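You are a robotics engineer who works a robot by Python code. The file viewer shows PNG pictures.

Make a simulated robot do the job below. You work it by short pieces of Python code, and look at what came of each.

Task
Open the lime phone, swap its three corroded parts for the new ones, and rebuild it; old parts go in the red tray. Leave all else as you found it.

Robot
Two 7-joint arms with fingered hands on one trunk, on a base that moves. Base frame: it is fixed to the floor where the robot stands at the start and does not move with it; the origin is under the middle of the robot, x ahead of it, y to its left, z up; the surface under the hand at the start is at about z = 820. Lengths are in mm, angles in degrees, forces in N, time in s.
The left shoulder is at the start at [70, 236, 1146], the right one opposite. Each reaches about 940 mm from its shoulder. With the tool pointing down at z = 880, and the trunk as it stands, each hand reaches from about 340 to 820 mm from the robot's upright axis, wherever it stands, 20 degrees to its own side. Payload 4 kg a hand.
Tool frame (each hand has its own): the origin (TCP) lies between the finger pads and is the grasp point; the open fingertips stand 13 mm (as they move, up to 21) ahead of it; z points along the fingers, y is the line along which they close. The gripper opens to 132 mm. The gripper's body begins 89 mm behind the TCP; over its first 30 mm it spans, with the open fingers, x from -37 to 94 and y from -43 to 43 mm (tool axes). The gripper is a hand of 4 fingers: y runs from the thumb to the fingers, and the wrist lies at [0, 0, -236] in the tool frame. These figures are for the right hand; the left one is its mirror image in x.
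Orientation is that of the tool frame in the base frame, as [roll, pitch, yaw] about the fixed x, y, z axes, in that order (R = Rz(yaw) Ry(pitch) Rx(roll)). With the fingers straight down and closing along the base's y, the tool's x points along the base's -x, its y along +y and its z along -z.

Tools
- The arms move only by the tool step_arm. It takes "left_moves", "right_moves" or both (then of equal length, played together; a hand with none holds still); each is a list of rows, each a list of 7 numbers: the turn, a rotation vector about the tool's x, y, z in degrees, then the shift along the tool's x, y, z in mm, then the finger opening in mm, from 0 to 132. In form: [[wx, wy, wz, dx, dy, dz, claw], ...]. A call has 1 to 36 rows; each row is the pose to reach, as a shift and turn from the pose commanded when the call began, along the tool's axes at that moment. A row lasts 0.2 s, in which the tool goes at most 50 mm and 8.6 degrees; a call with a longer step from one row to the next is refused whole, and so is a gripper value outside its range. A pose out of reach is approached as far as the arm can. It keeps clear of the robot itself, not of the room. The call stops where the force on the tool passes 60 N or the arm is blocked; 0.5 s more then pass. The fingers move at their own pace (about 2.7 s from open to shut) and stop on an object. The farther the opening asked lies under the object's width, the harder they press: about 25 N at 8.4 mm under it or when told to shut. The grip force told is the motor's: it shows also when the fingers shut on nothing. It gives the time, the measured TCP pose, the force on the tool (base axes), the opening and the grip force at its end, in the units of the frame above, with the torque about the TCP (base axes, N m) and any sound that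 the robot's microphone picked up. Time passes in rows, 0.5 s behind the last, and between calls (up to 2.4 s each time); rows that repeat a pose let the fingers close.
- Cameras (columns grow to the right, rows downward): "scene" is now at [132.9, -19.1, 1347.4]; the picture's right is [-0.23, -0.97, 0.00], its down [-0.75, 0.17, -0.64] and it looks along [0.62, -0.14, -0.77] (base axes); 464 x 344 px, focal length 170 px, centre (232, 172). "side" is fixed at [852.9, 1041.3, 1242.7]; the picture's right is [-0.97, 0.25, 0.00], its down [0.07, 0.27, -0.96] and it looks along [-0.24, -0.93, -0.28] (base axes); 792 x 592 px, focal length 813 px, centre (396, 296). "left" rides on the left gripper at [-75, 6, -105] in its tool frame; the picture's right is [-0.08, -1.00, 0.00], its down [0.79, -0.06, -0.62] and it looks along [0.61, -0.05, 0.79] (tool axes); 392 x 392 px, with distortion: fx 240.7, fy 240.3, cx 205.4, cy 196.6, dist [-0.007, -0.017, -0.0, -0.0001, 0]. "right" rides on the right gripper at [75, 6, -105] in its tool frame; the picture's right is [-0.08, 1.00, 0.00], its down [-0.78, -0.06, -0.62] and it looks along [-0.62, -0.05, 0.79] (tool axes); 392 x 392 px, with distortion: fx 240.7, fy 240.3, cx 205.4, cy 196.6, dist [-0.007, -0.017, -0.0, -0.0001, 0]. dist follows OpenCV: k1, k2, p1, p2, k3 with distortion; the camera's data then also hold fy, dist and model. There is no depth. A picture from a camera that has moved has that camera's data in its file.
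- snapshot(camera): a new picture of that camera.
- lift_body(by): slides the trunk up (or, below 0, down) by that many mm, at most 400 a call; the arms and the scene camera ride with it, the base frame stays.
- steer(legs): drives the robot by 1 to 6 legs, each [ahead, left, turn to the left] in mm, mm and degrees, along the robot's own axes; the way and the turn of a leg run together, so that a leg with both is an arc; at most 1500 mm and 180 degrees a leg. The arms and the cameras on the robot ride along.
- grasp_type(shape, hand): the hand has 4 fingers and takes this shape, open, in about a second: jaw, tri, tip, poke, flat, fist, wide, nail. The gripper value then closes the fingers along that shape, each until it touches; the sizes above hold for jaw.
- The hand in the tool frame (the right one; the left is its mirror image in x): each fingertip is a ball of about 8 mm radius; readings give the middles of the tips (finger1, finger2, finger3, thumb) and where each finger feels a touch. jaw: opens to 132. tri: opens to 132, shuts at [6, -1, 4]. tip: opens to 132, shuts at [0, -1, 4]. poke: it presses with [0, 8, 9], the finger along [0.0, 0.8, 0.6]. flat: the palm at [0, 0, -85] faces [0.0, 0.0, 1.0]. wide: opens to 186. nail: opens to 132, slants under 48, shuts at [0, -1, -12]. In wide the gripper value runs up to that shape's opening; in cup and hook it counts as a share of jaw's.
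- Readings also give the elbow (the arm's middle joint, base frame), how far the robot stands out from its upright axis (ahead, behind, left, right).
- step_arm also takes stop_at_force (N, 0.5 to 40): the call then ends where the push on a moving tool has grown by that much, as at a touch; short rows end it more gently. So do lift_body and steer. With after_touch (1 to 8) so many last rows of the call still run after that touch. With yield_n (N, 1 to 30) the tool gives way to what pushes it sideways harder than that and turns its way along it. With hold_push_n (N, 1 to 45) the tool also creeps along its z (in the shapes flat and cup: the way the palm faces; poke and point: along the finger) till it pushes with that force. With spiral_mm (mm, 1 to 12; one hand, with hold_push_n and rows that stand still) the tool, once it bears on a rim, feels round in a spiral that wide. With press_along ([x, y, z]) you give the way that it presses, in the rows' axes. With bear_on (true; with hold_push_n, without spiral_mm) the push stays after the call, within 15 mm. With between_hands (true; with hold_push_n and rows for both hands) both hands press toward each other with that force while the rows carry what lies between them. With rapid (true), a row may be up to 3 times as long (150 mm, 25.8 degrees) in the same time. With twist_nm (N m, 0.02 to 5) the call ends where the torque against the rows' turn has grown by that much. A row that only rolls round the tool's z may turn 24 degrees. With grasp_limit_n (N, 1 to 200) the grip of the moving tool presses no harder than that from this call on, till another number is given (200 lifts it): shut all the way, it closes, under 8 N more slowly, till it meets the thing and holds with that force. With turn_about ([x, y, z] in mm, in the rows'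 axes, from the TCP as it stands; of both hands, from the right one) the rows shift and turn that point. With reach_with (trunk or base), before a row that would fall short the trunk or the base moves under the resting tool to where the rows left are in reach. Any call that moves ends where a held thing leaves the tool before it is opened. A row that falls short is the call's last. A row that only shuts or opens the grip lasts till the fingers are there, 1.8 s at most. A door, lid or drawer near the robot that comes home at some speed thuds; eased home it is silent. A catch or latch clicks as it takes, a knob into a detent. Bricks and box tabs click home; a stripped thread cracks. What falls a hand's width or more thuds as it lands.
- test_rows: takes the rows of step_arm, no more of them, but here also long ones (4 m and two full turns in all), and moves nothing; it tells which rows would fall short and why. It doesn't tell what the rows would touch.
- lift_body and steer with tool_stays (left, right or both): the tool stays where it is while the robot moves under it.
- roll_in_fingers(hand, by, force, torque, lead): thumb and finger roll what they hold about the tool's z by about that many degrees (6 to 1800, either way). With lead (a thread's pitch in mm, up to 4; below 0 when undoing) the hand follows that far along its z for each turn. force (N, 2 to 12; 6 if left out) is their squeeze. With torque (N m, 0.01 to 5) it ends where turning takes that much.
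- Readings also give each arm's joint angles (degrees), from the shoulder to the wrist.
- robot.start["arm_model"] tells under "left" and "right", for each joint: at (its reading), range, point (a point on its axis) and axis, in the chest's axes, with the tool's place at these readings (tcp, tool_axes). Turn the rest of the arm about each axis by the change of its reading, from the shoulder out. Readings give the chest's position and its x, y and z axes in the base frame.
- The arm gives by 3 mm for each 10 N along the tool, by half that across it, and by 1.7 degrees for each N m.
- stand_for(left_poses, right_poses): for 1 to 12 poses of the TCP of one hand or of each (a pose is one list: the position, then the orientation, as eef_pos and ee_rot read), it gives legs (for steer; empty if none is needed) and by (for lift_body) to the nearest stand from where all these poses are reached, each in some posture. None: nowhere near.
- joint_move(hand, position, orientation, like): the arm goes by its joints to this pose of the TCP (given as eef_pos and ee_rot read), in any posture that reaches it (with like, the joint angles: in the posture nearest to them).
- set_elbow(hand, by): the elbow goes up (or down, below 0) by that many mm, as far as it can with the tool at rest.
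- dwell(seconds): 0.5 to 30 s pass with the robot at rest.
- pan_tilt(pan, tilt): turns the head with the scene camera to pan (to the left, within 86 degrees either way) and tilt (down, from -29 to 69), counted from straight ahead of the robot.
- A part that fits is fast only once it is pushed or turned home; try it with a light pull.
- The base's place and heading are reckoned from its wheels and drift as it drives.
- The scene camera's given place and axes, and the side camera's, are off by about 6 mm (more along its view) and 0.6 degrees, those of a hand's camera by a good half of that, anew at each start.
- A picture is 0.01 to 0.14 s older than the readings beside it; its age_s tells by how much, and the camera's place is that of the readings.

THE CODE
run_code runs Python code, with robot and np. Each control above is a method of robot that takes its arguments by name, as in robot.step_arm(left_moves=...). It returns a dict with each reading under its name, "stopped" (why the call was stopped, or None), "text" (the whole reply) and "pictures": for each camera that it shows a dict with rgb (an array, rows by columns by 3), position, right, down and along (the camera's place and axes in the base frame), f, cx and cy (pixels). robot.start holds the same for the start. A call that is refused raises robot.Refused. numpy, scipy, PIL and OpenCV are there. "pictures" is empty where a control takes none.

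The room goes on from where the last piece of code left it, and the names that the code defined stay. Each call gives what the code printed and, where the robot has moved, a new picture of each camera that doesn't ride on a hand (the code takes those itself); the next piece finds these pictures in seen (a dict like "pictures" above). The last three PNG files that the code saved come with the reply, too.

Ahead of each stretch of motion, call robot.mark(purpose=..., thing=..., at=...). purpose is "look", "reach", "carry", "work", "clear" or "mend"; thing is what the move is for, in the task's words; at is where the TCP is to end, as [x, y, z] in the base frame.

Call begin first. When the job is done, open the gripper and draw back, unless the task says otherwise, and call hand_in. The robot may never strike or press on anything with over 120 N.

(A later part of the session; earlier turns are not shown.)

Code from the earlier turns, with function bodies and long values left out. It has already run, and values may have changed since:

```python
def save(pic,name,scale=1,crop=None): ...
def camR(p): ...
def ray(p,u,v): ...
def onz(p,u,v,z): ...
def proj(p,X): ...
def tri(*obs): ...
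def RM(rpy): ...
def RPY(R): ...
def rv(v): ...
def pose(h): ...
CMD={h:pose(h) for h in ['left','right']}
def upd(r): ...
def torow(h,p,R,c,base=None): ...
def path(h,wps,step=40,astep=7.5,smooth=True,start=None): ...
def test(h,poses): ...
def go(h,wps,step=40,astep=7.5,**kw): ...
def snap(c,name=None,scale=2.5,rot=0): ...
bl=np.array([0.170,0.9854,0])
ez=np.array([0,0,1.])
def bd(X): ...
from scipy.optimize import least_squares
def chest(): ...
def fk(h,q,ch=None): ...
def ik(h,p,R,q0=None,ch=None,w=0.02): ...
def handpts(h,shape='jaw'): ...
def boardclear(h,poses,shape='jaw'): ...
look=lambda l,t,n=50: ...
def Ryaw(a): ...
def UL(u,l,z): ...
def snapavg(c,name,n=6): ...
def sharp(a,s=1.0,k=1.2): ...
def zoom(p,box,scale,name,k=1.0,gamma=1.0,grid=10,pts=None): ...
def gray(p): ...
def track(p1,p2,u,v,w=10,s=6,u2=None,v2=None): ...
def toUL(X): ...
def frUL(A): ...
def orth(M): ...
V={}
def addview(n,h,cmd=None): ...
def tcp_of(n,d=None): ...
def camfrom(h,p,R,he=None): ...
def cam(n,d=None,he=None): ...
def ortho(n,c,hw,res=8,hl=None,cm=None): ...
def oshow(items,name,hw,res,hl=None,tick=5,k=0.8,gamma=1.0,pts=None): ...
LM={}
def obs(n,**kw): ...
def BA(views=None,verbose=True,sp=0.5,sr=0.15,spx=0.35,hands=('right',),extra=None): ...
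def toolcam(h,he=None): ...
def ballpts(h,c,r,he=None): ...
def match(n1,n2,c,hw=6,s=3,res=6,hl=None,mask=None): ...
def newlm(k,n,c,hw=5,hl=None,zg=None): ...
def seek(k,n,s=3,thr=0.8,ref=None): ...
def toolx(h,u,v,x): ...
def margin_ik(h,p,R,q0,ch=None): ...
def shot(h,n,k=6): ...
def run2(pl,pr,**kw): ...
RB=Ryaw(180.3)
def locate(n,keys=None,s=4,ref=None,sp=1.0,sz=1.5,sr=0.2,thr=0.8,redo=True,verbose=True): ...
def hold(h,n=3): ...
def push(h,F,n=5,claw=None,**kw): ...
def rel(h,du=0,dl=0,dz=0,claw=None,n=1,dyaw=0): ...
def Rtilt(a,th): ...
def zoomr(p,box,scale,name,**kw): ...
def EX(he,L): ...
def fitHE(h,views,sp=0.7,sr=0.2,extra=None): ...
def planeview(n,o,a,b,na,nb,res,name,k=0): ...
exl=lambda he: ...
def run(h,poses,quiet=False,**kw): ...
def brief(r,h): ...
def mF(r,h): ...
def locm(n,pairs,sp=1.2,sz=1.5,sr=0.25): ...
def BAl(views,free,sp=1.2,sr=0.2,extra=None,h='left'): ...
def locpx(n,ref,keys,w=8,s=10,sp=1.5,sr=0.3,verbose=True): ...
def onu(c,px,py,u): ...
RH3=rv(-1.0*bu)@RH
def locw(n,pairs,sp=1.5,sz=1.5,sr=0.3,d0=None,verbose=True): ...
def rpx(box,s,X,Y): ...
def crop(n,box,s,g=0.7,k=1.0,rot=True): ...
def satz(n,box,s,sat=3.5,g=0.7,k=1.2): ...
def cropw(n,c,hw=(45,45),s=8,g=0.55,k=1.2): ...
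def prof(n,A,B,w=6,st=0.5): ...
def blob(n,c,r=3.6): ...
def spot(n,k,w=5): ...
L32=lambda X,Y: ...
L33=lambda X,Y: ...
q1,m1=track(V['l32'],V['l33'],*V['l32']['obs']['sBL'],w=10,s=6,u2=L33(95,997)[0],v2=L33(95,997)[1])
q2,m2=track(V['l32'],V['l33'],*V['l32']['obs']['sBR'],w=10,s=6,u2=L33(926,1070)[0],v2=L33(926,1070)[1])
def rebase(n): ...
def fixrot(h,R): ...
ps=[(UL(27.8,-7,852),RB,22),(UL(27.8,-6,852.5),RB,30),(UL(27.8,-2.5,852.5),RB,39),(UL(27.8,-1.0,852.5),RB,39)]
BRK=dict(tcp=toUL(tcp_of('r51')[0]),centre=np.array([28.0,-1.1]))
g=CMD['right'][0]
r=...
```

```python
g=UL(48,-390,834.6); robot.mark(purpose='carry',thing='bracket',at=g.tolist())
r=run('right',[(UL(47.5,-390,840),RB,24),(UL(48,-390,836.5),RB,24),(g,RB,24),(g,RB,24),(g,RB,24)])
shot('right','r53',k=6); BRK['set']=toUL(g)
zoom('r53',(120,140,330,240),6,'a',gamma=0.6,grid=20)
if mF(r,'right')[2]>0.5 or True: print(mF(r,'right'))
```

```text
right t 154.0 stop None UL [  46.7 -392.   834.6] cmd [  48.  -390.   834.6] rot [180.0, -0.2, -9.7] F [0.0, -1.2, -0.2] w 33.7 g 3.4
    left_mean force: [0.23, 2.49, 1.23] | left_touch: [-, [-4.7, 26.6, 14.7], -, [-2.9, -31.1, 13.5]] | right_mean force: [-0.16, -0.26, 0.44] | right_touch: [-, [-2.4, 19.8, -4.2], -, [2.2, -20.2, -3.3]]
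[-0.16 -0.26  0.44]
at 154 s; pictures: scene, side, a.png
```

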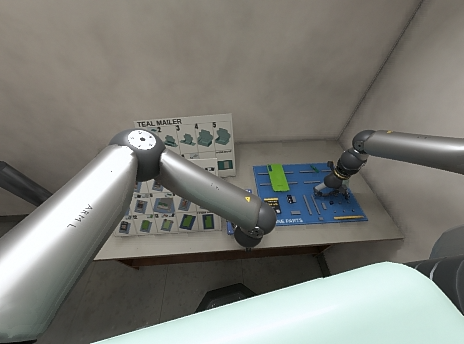

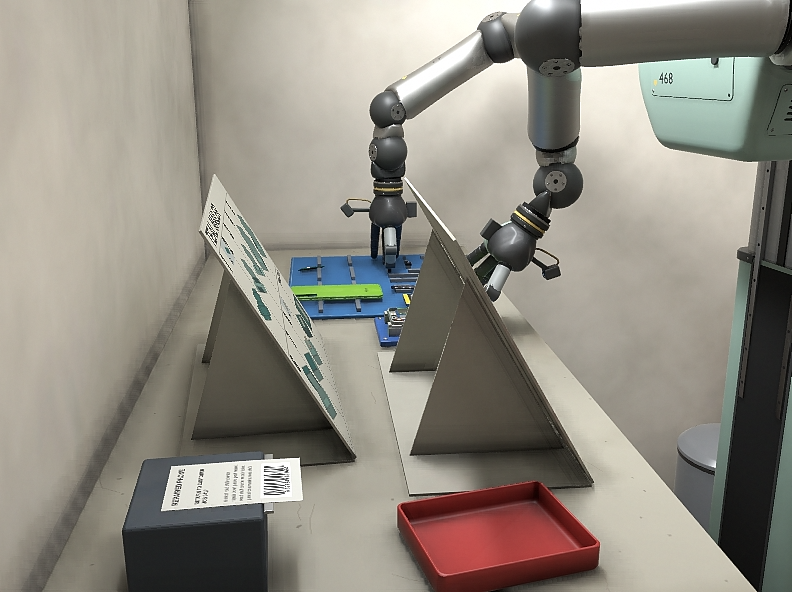

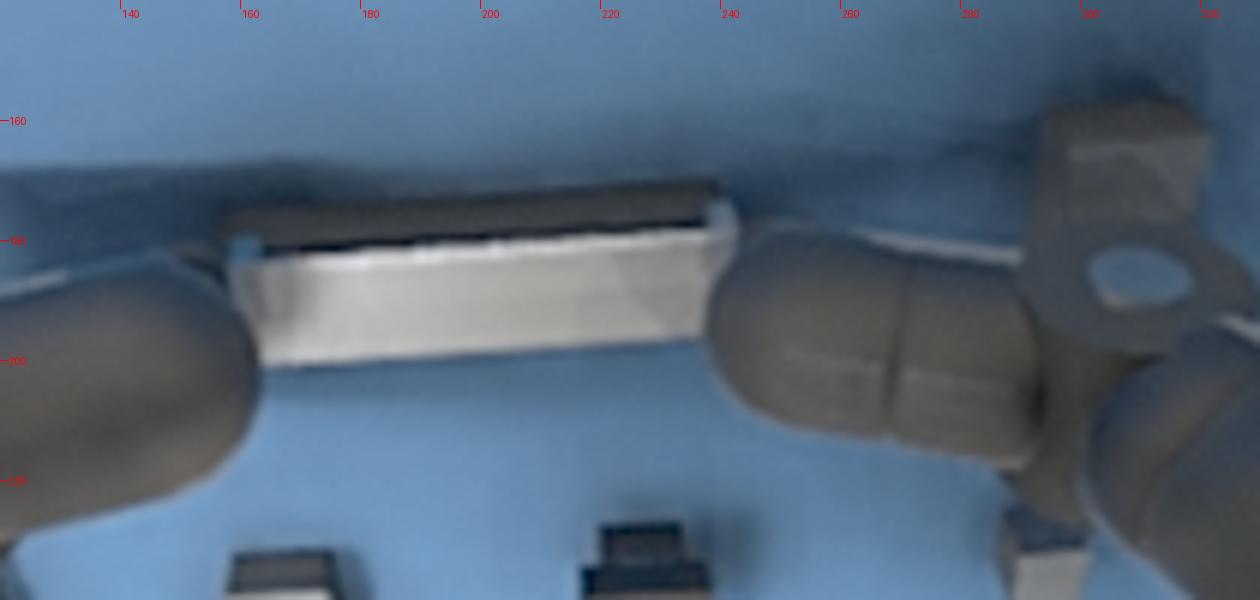

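```python
g=CMD['right'][0]; robot.mark(purpose='clear',thing='bracket',at=(g+12*ez).tolist())
r=run('right',[(g,RB,39),(g,RB,39),(g+3*ez,RB,39),(g+12*ez,RB,39)])
shot('right','r54',k=6)
def locL(n,ref='l33'):
    pr=[]
    for k in ('sBL','sBR'):
        g=proj(cam(n),frUL(LM[k]))[0]; q,m=track(V[ref],V[n],*V[ref]['obs'][k],w=10,s=12,u2=g[0],v2=g[1]); V[n]['obs'][k]=q; pr.append((q,LM[k]))
    return locw(n,pr,sp=3,sz=4,sr=0.15,d0=np.r_[0,0,0,V[ref]['d'][3:]])
V['l33']['obs'].update(sBL=q1,sBR=q2)
locL('l38'); rebase('l38')
robot.mark(purpose='reach',thing='orange flex cable',at=UL(5,4,855).tolist())
pr=path('right',[(UL(44,-370,868),RB,30),(UL(12,-60,885),RB,12),(UL(5,4,868),RB,10),(UL(5,4.2,854),RB,10)],step=36)
pL=CMD['left'][0]; pl=hold('left',len(pr)-4)+[(pL+0.5*bl-ez*z,RH3,36) for z in (1.2,2.4,3.6,4.6)]
r=run2(pl,pr)
print(r['right_fingertips'])
shot('right','r55',k=8); locate('r55',['sTL','sTR'],ref='r46',thr=0.7); zoom('r55',(0,0,392,392),3,'a',gamma=0.7,grid=20)
oshow([('r54',(46,-390,839.8))],'b',16,14,hl=45,tick=5,gamma=0.7)
shot('left','l39',k=8); zoomr('l39',(150,150,270,240),11,'c',gamma=0.6,grid=10)
```

```text
right t 155.8 stop None UL [  45.8 -392.6  847.7] cmd [  48.  -390.   846.6] rot [-179.9, -0.3, -9.7] F [0.9, 1.0, 0.5] w 38.7 g 0.1
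    left_touch: [-, [-4.6, 26.0, 15.0], -, [-3.7, -31.6, 15.6]]
l38 UL [-48.74  -1.53 867.31] cmd [-49.21  -2.51 862.32] drot [ 0.31 -0.06  0.3 ] res [0.2 0.2]
left t 158.9 stop None UL [-49.   -0.8 866.5] cmd [-48.7  -1.  862.7] rot [177.9, -35.3, -8.3] F [0.3, 2.4, 10.9] w 37.2 g 0.0
    left_touch: [-, [-5.1, 24.9, 13.7], -, [-5.1, -31.9, 13.1]]
right t 158.9 stop None UL [  1.5   1.2 854.5] cmd [  5.    4.2 854. ] rot [180.0, -0.2, -9.7] F [1.1, 0.7, 0.5] w 10.5 g 0.0
    left_touch: [-, [-5.1, 24.9, 13.7], -, [-5.1, -31.9, 13.1]]
[[23.4, 98.2, -8.4], [-0.8, 11.7, -10.7], [-23.0, 99.0, -8.6], [0.1, -17.0, -13.0]]
no landmarks
at 159 s; pictures: scene, side, a.png, b.png, c.png
```

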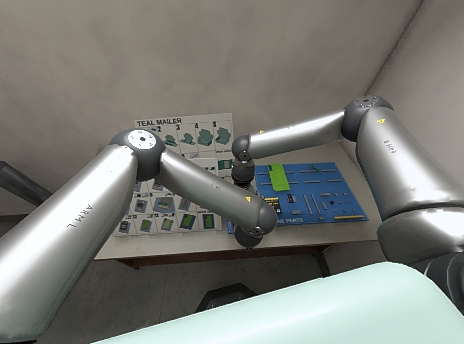

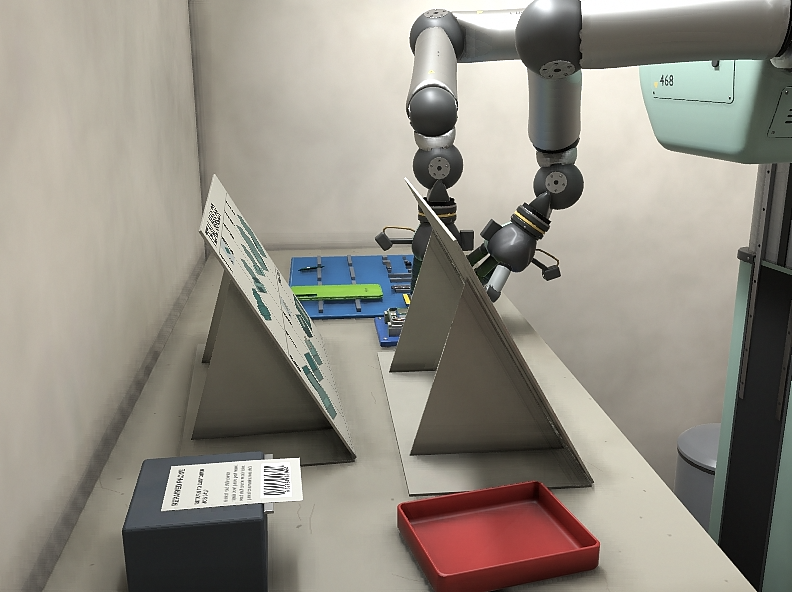

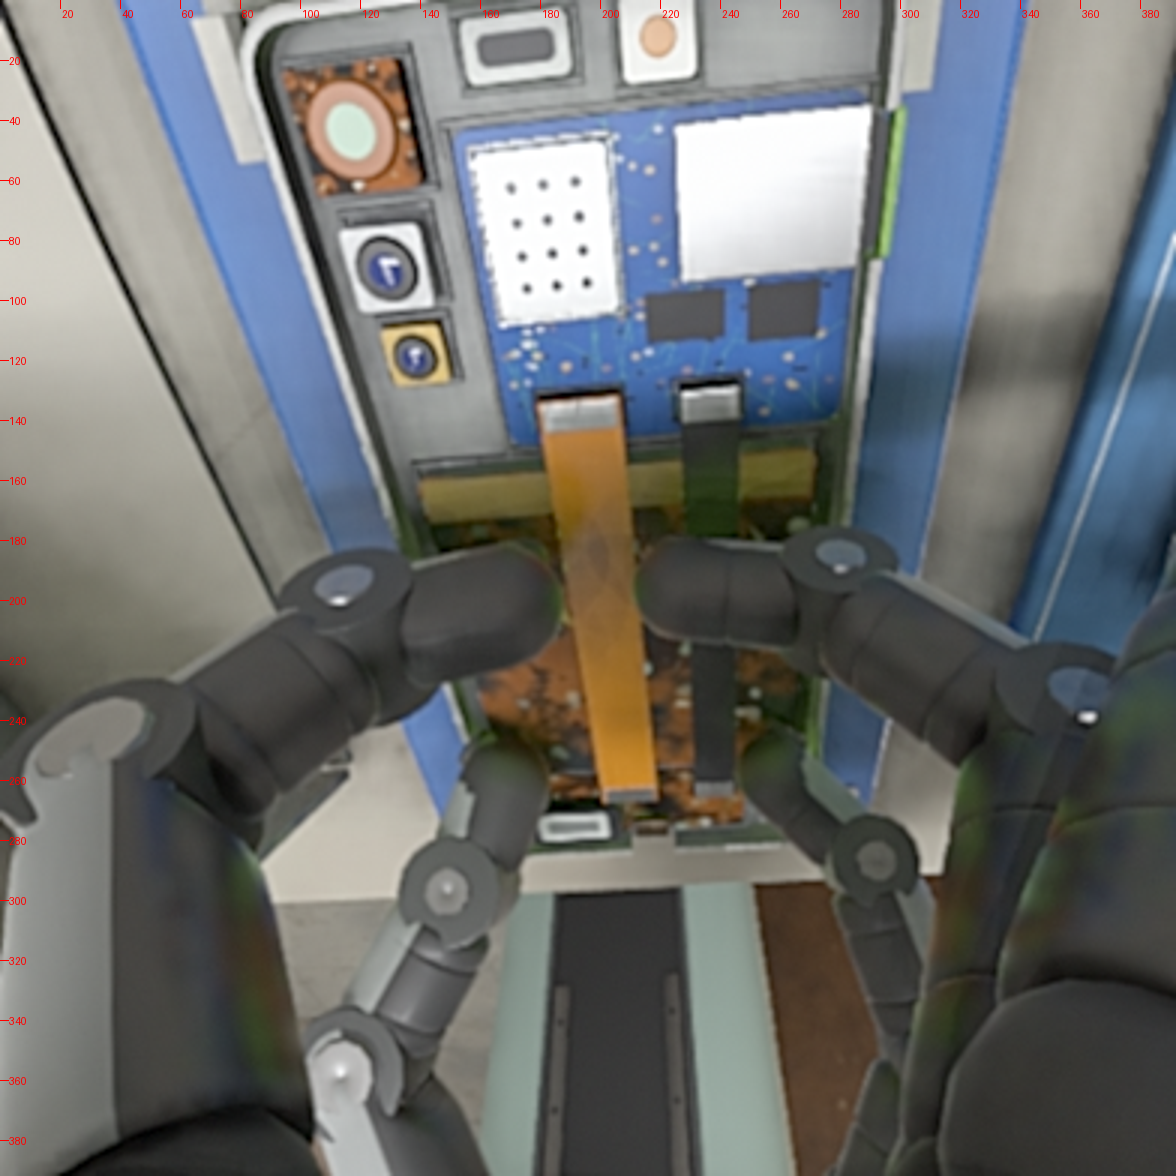

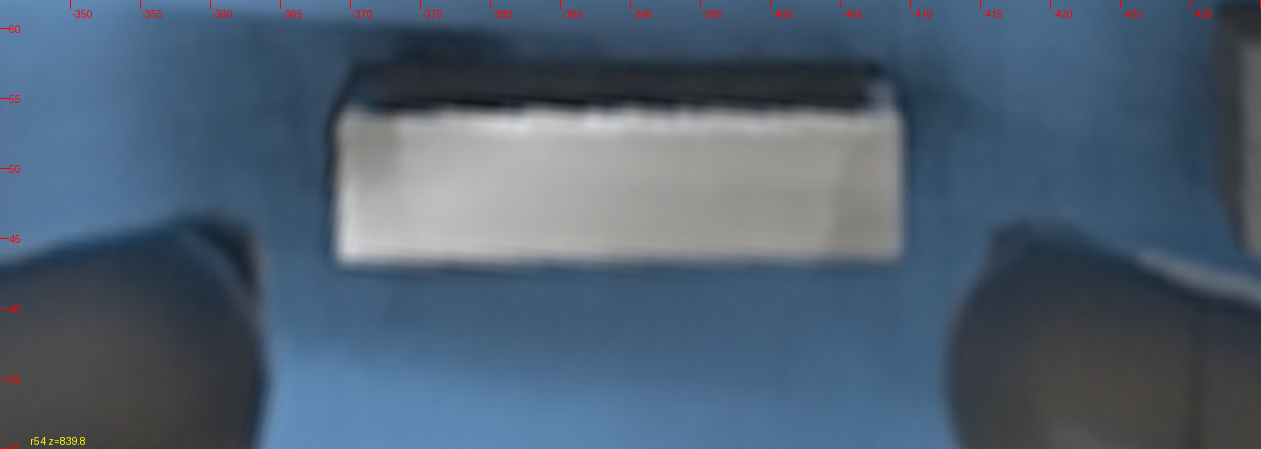

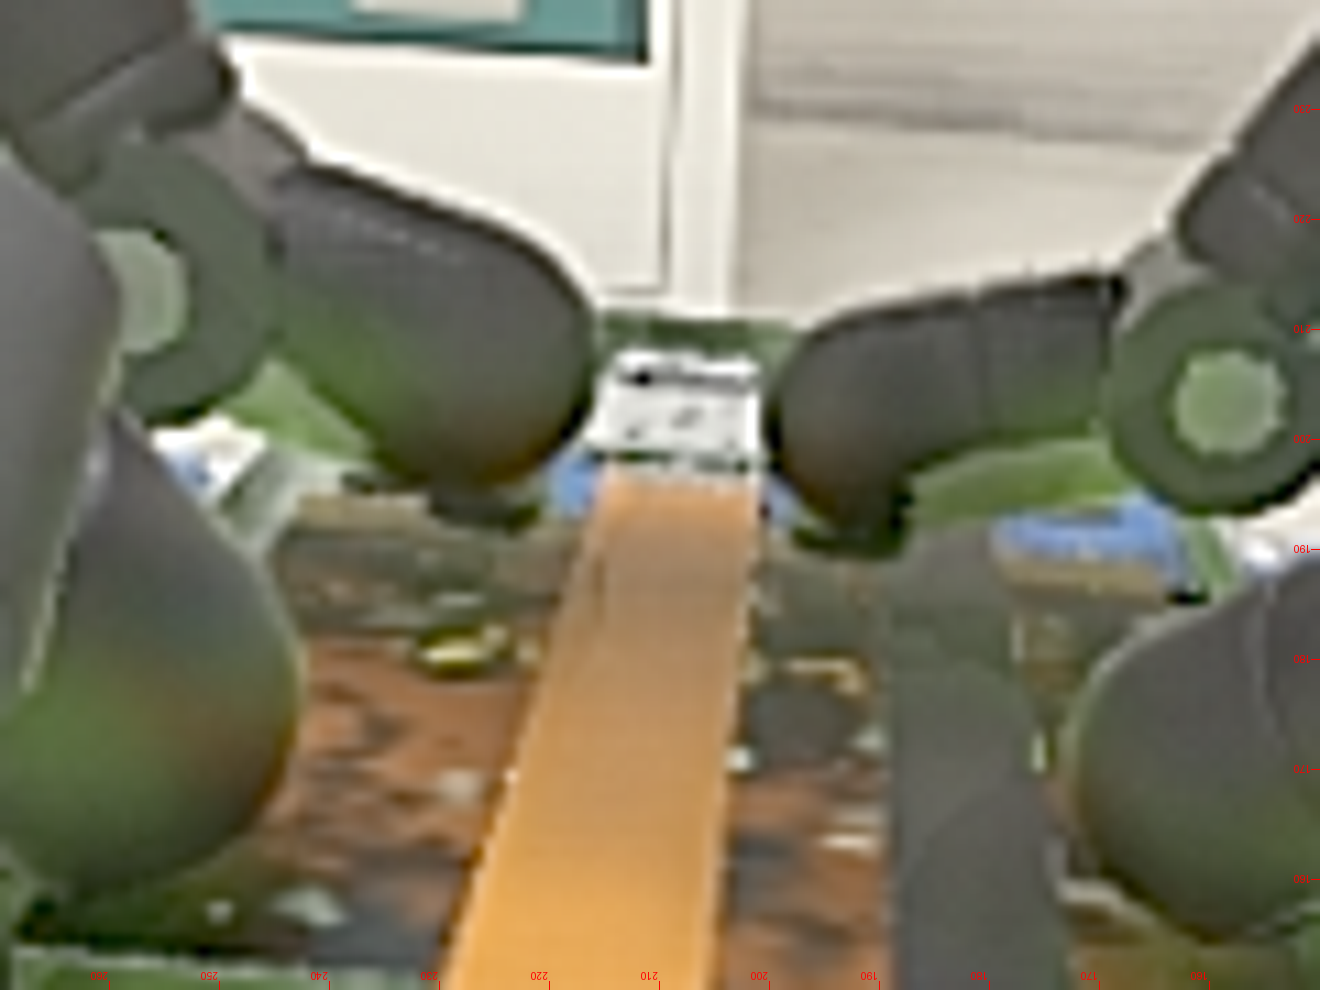

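```python
PH={'sh1':((56.5,7.3,851.9),4,4),'sh2':((48.5,3,851.9),4,4),'mb1':((38,10,849.9),3,3.5),'mb3':((60.5,-6.5,849.9),3.5,2.5),'fc':((71.9,-9.4,852.9),5,5),'ear':((72.3,6.2,852),4,7),
    'gold':((39,25.8,852.3),5,5),'chip':((39,-18.5,850.9),3,5),'mb4':((36,-28,849.9),3.5,4),'silv':((50.5,26.2,852.5),6,6)}
for k,(c,hw,hl) in PH.items(): newlm(k,'r46',c,hw,hl)
PHK=list(PH)
def locP(n,ref=None,thr=0.7,s=5,verbose=True,keys=None):
    for k in ('sTL','sTR','sBL','sBR'): V[n]['obs'].pop(k,None)
    return locate(n,keys or PHK,ref=ref,thr=thr,s=s,sp=2,sz=2,sr=0.2,verbose=verbose)
for n in ('r45','r47','r50','r51','r55'):
    j=toUL(tcp_of(n)[0]); q=locP(n); print('   jig-based minus phone-based',(j-q).round(2))
oshow([('r55',(25,0,853.5))],'a',22,16,hl=42,tick=5,gamma=0.6)
```

```text
r45 UL [ 34.53  -4.86 884.32] cmd [ 34.  -4. 882.] drot [ 0.05 -0.01 -0.16] res {'sh1': 0.1, 'sh2': 0.1, 'mb1': 0.4, 'mb3': 0.0, 'fc': 0.2, 'ear': 0.1, 'gold': 0.1, 'chip': 0.1, 'mb4': 0.2, 'silv': 0.2}
   jig-based minus phone-based [-0.2   0.04 -0.72]
r47 UL [ 27.66  -6.86 850.66] cmd [ 28.   -6.3 850.1] drot [-0.03 -0.01 -0.11] res {'sh1': 0.1, 'sh2': 0.0, 'mb1': 0.2, 'mb3': 0.1, 'fc': 0.1, 'ear': 0.0, 'gold': 0.2, 'chip': 0.2, 'mb4': 0.3, 'silv': 0.1}
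   jig-based minus phone-based [0.03 0.12 0.04]
r50 UL [ 27.66  -1.9  852.43] cmd [ 27.8  -1.  852.5] drot [ 0.06 -0.04 -0.15] res {'sh1': 0.0, 'sh2': 0.0, 'mb1': 0.3, 'mb3': 0.1, 'fc': 0.2, 'ear': 0.1, 'gold': 0.2, 'chip': 0.1, 'mb4': 0.3, 'silv': 0.1}
   jig-based minus phone-based [0.01 0.13 0.12]
r51 UL [ 28.65  -1.86 849.34] cmd [ 28.   -0.6 848.8] drot [-0.02 -0.07 -0.1 ] res {'sh1': 0.1, 'sh2': 0.0, 'mb1': 0.1, 'mb3': 0.1, 'fc': 0.2, 'ear': 0.1, 'gold': 0.2, 'chip': 0.1, 'mb4': 0.4, 'silv': 0.3}
   jig-based minus phone-based [-0.04  0.13  0.01]
r55 UL [  4.13   2.47 854.64] cmd [  5.    4.2 854. ] drot [ 0.15 -0.01 -0.06] res {'sh1': 0.2, 'sh2': 0.0, 'mb1': 1.1, 'mb3': 0.4, 'fc': 2.1, 'ear': 0.6, 'gold': 0.1, 'chip': 0.4, 'mb4': 0.6, 'silv': 0.9}
   jig-based minus phone-based [ 0.87  1.73 -0.64]
at 159 s; pictures: a.png
```

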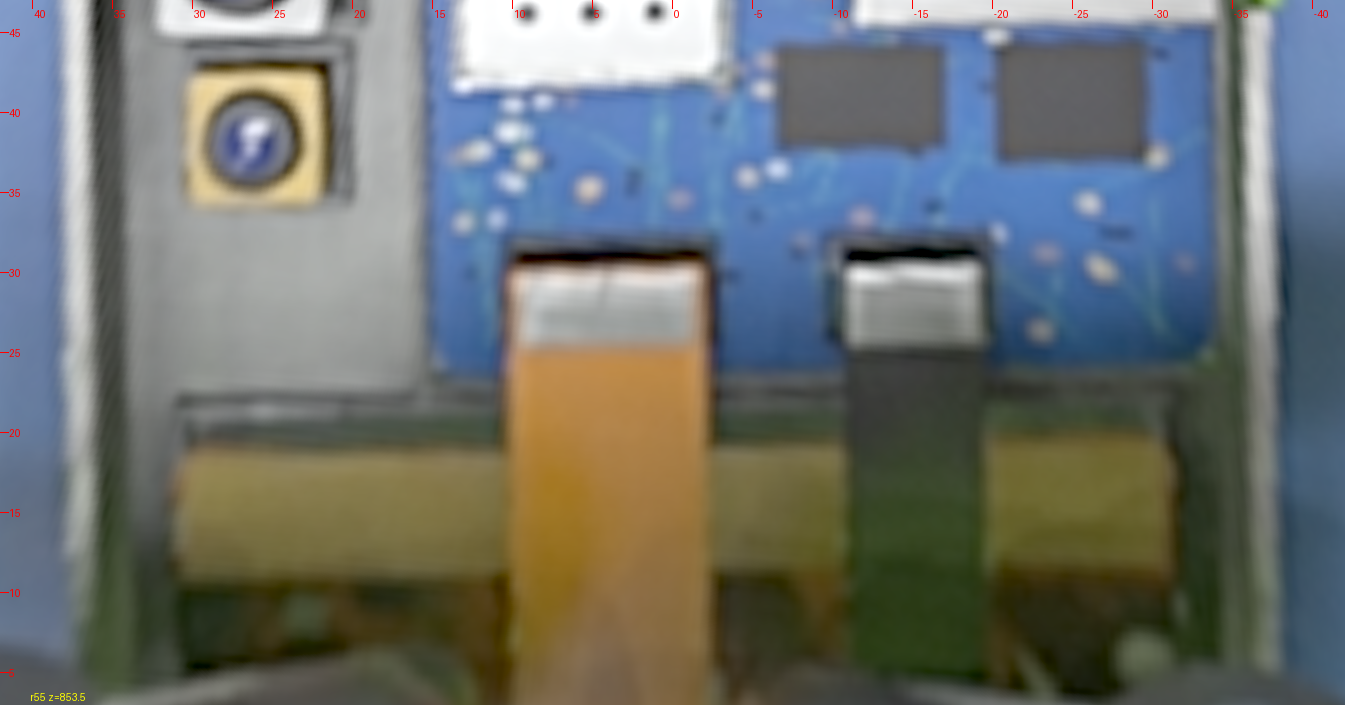

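```python
def BAP(views,keys,fixed='r46'):
    free=[n for n in views if n!=fixed]; L0=np.array([LM[k] for k in keys])
    def unpack(x): return {n:x[6*i:6*i+6] for i,n in enumerate(free)},L0+x[6*len(free):].reshape(-1,3)
    def f(x):
        D,L=unpack(x); out=[((L-L0)/[1,1,0.8]).ravel()]
        for n in views:
            d=D.get(n,V[n]['d']); ks=[i for i,k in enumerate(keys) if k in V[n]['obs']]
            out.append(((proj(cam(n,d),frUL(L[ks]))-np.array([V[n]['obs'][keys[i]] for i in ks]))/0.25).ravel())
            if n in D: out.append(np.r_[d[:3]/2,(d[3:]-[0,0,-0.12])/0.1])
        return np.concatenate(out)
    s=least_squares(f,np.r_[np.concatenate([V[n]['d'] for n in free]),np.zeros(L0.size)],loss='soft_l1',f_scale=1.5); D,L=unpack(s.x)
    for n in free: V[n]['d']=D[n]
    for k,q in zip(keys,L): LM[k]=q
    print({k:q.round(1).tolist() for k,q in zip(keys,L)}); print({n:toUL(tcp_of(n)[0]).round(2).tolist() for n in views})
BAP(['r45','r46','r47','r50','r51','r55'],PHK)
robot.mark(purpose='reach',thing='orange flex cable',at=UL(5,4.8,849).tolist())
r=run('right',[(UL(5,4.8,852),RB,10),(UL(5,4.8,850),RB,10)])
r=push('right',3,n=4)
print(r['right_fingertips'])
shot('right','r56',k=6); locP('r56',ref='r55')
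shot('left','l40',k=8); zoomr('l40',(160,165,250,215),15,'c',gamma=0.6,grid=10)
```

```text
{'sh1': [56.4, 7.4, 851.7], 'sh2': [48.4, 3.0, 851.8], 'mb1': [38.8, 9.7, 851.1], 'mb3': [60.5, -6.5, 849.9], 'fc': [71.2, -9.3, 850.1], 'ear': [72.1, 6.4, 851.0], 'gold': [39.1, 25.7, 852.5], 'chip': [38.9, -18.5, 850.7], 'mb4': [36.0, -28.0, 850.1], 'silv': [51.0, 25.7, 853.7]}
{'r45': [34.49, -4.81, 884.19], 'r46': [27.35, -6.14, 856.13], 'r47': [27.68, -6.85, 850.71], 'r50': [27.64, -1.89, 852.39], 'r51': [28.65, -1.84, 849.35], 'r55': [4.0, 2.58, 854.16]}
right t 159.8 stop None UL [  4.5   3.2 851.5] cmd [  5.    4.8 850. ] rot [180.0, -0.2, -9.7] F [0.1, -0.5, 0.5] w 10.6 g 0.1
    left_touch: [-, [-4.6, 25.2, 14.3], -, [-4.6, -31.8, 12.5]]
right t 160.9 stop None UL [  3.2   3.1 849.3] cmd [  5.    4.8 848. ] rot [180.0, -0.3, -9.7] F [-0.1, -0.7, 4.3] w 10.6 g 0.1
    left_mean force: [-0.26, 2.63, 14.07] | left_touch: [-, [-5.7, 25.0, 13.5], -, [-5.3, -32.6, 12.9]] | right_mean force: [0.01, -0.26, 2.11] | right_touch: [-, [-0.3, 14.4, -3.7], -, [-0.6, -14.0, -2.9]]
[[23.4, 98.2, -8.4], [-0.3, 12.9, -10.9], [-22.7, 97.8, -7.1], [-0.1, -14.1, -12.4]]
r56 UL [  4.48   3.94 848.99] cmd [  5.     4.8  848.01] drot [ 0.03  0.03 -0.02] res {'sh1': 0.1, 'mb1': 0.3, 'mb3': 0.2, 'fc': 0.5, 'ear': 0.2, 'gold': 0.0, 'chip': 0.2, 'mb4': 0.1, 'silv': 0.1, 'sh2': 0.2}
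at 161 s; pictures: scene, side, c.png
```

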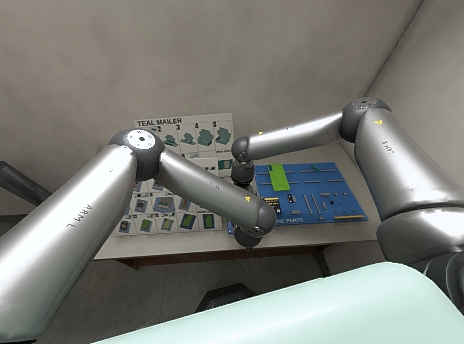

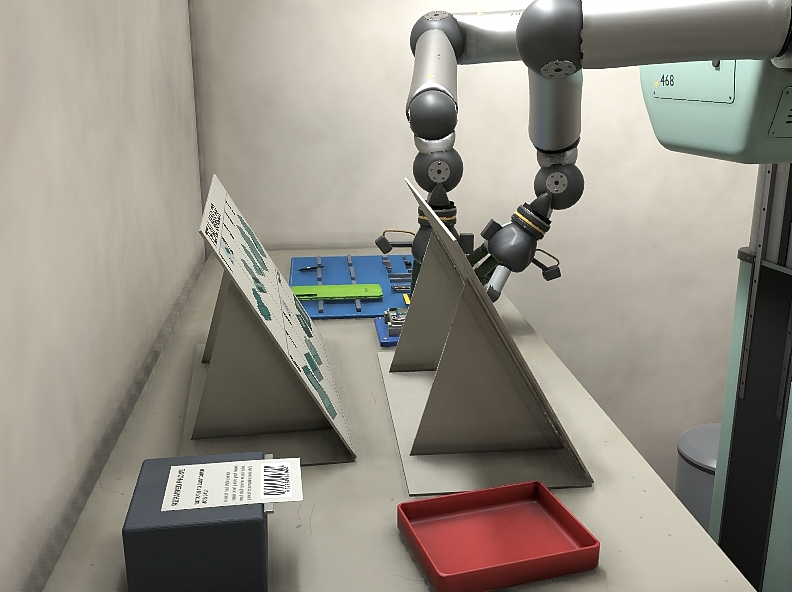

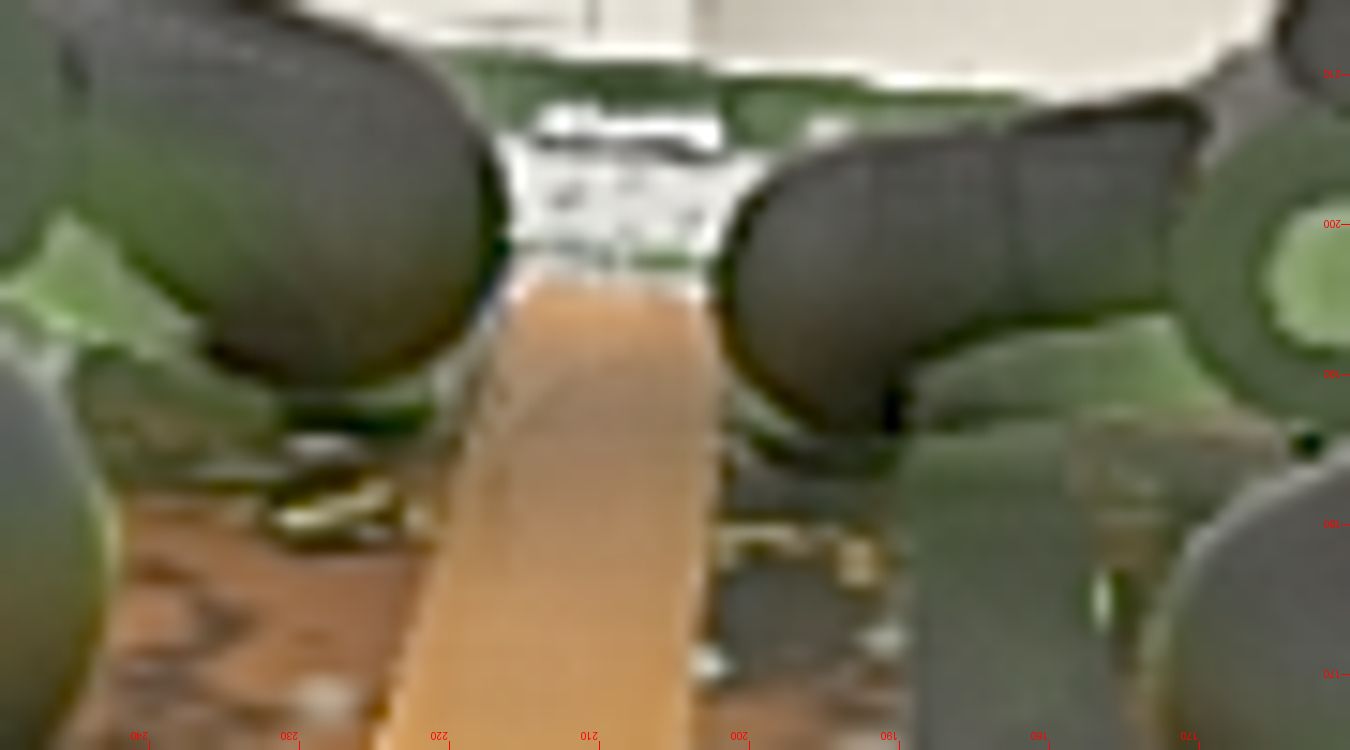

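```python
robot.mark(purpose='work',thing='orange flex cable (pinch it)',at=UL(5,4.8,848.5).tolist())
r=push('right',3,n=4,claw=0,grasp_limit_n=5)
print(r['right_fingertips'])
shot('right','r57',k=6); locP('r57',ref='r55'); zoom('r57',(120,100,300,300),6,'a',gamma=0.6,grid=20)
shot('left','l41',k=8); zoomr('l41',(160,125,250,215),13,'c',gamma=0.6,grid=10)
```

```text
right t 162.4 stop None UL [  3.    3.  849.5] cmd [  5.    4.8 848.2] rot [180.0, -0.3, -9.6] F [0.4, -1.1, 4.3] w 6.5 g 5.2
    left_mean force: [-0.32, 3.31, 14.19] | left_touch: [-, [-4.8, 26.8, 14.1], -, [-5.4, -31.4, 13.8]] | right_mean force: [0.3, -0.71, 2.82] | right_touch: [-, [-1.3, 8.2, -4.9], -, [3.0, -8.5, -4.4]]
[[23.2, 88.0, -0.6], [0.3, 10.9, -11.4], [-22.8, 91.3, -3.0], [-0.4, -11.6, -12.9]]
r57 UL [  4.37   3.78 849.28] cmd [  5.     4.8  848.21] drot [ 0.03  0.01 -0.01] res {'sh1': 0.1, 'mb1': 0.3, 'mb3': 0.2, 'fc': 0.3, 'ear': 0.1, 'gold': 0.0, 'chip': 0.1, 'mb4': 0.1, 'silv': 0.1, 'sh2': 0.1}
at 162 s; pictures: scene, side, a.png, c.png
```

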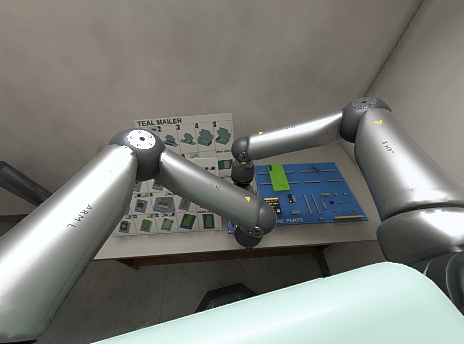

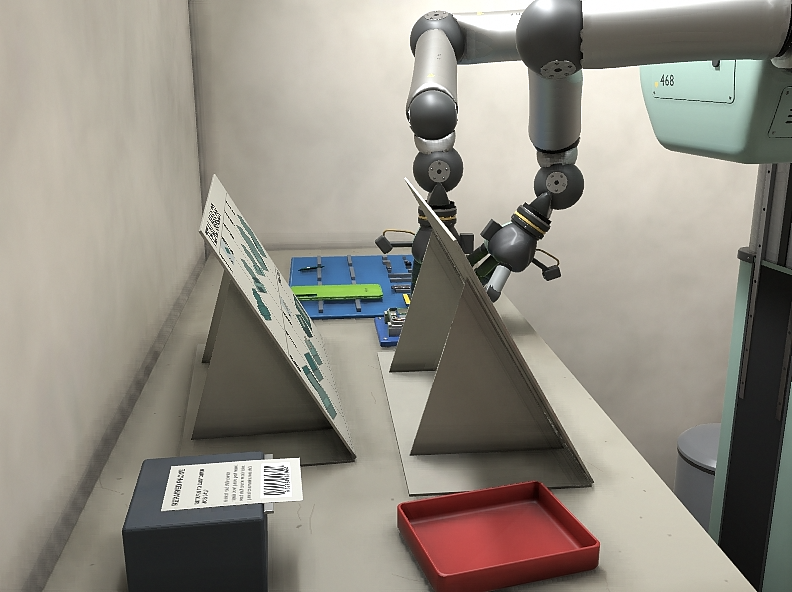

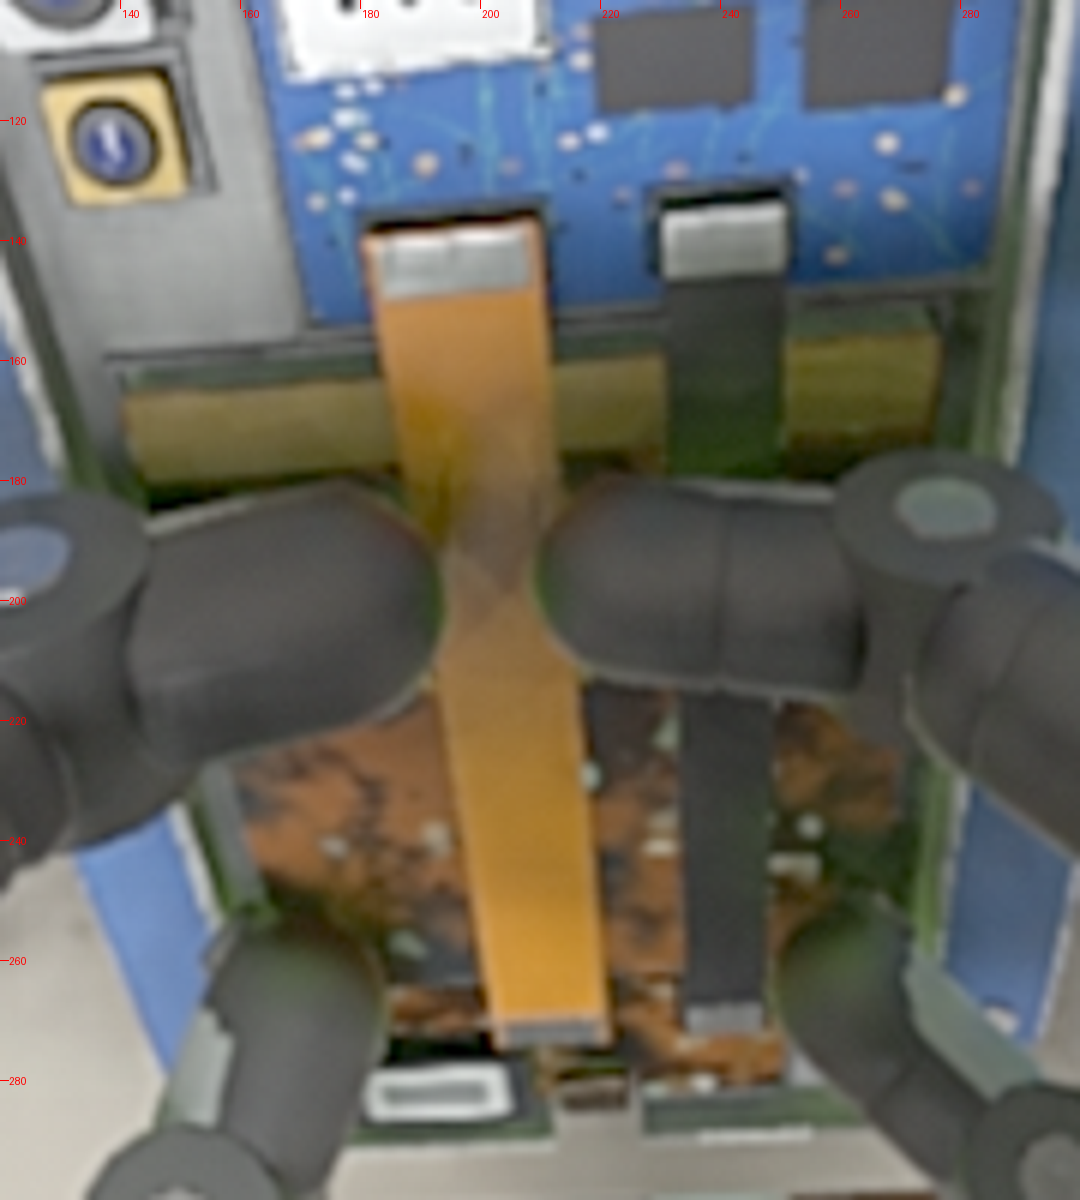

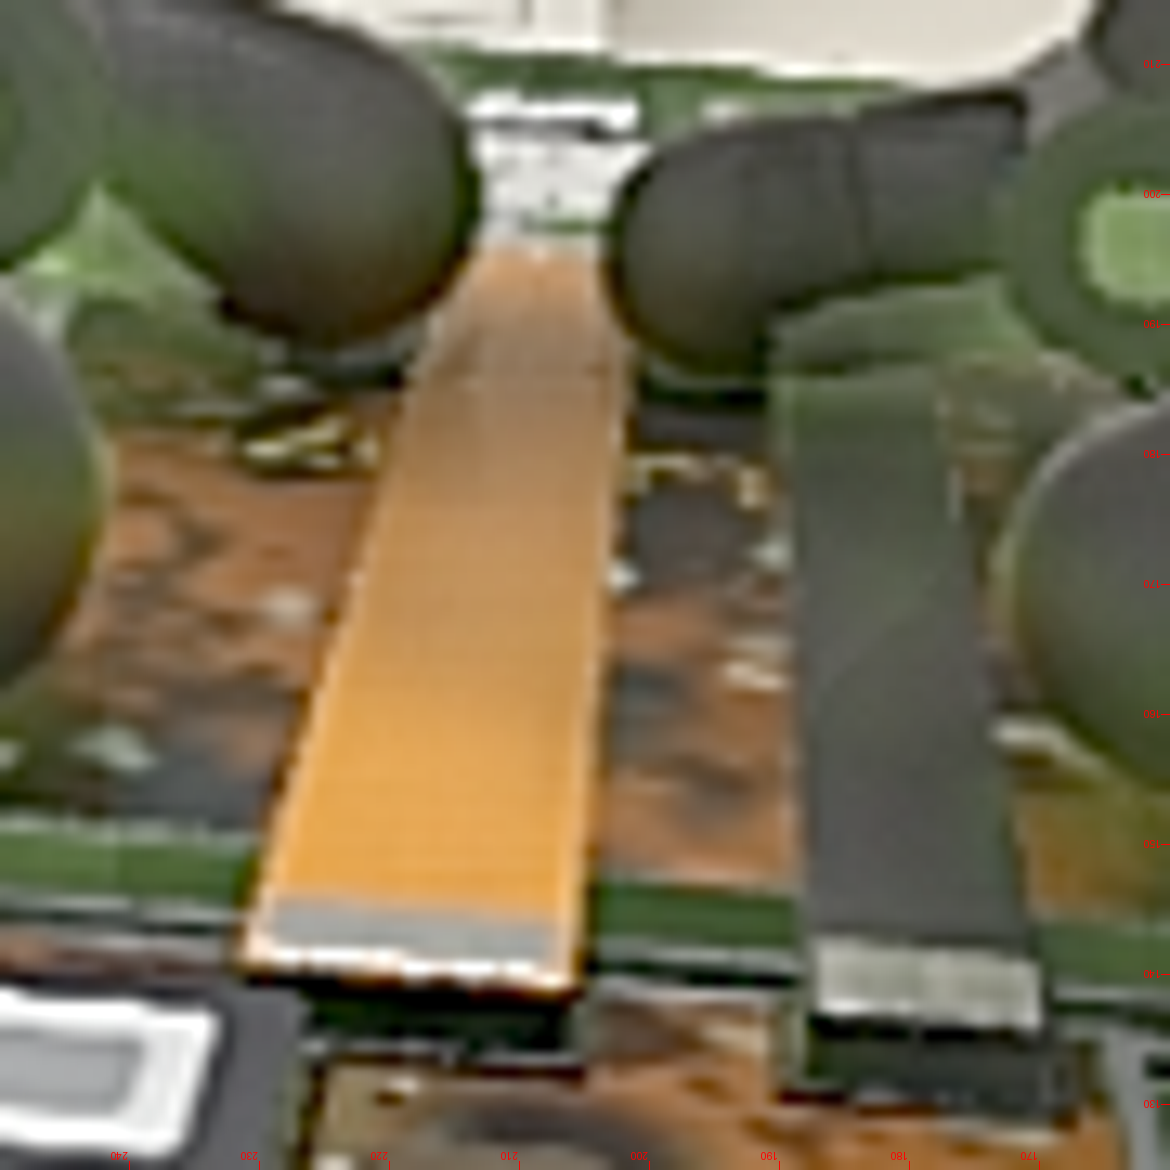

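```python
robot.mark(purpose='work',thing='orange flex cable (unplug it)',at=UL(5,4.8,852).tolist())
FLO=dict(tcp=toUL(tcp_of('r57')[0]))
g=CMD['right'][0]
r=run('right',[(g+ez*z,RB,0) for z in (0.3,0.9,1.5,2.1,2.7,3.3,3.8,3.8,3.8)],grasp_limit_n=7)
print(r['right_fingertips'])
shot('right','r58',k=4); locP('r58',ref='r55'); zoom('r58',(120,100,300,300),6,'a',gamma=0.6,grid=20)
shot('left','l42',k=4); zoomr('l42',(160,125,250,215),13,'c',gamma=0.6,grid=10)
```

```text
STOPPED; command reset to reading
right t 164.1 stop stopped in row 6 (right hand): the held thing left the tool; the commanded pose is now the measured one UL [  3.8   3.1 851.7] cmd [  3.8   3.1 851.7] rot [180.0, -0.2, -9.7] F [0.5, -0.6, -0.4] w 0.0 g 7.4
    left_touch: [-, [-5.3, 25.8, 14.7], -, [-5.6, -31.2, 13.2]] | stopped in row 6 (right hand): the held thing left the tool; the commanded pose is now the measured one
[[22.9, 77.9, 4.7], [-0.2, 5.6, -12.1], [-23.5, 79.4, 3.4], [0.3, -8.5, -13.5]]
r58 UL [  4.38   4.12 850.8 ] cmd [  3.83   3.1  851.7 ] drot [-0.01  0.05  0.08] res {'sh1': 0.1, 'sh2': 0.2, 'mb1': 0.3, 'mb3': 0.1, 'fc': 0.5, 'ear': 0.1, 'gold': 0.1, 'chip': 0.2, 'mb4': 0.1, 'silv': 0.0}
at 164 s; pictures: scene, side, a.png, c.png
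```

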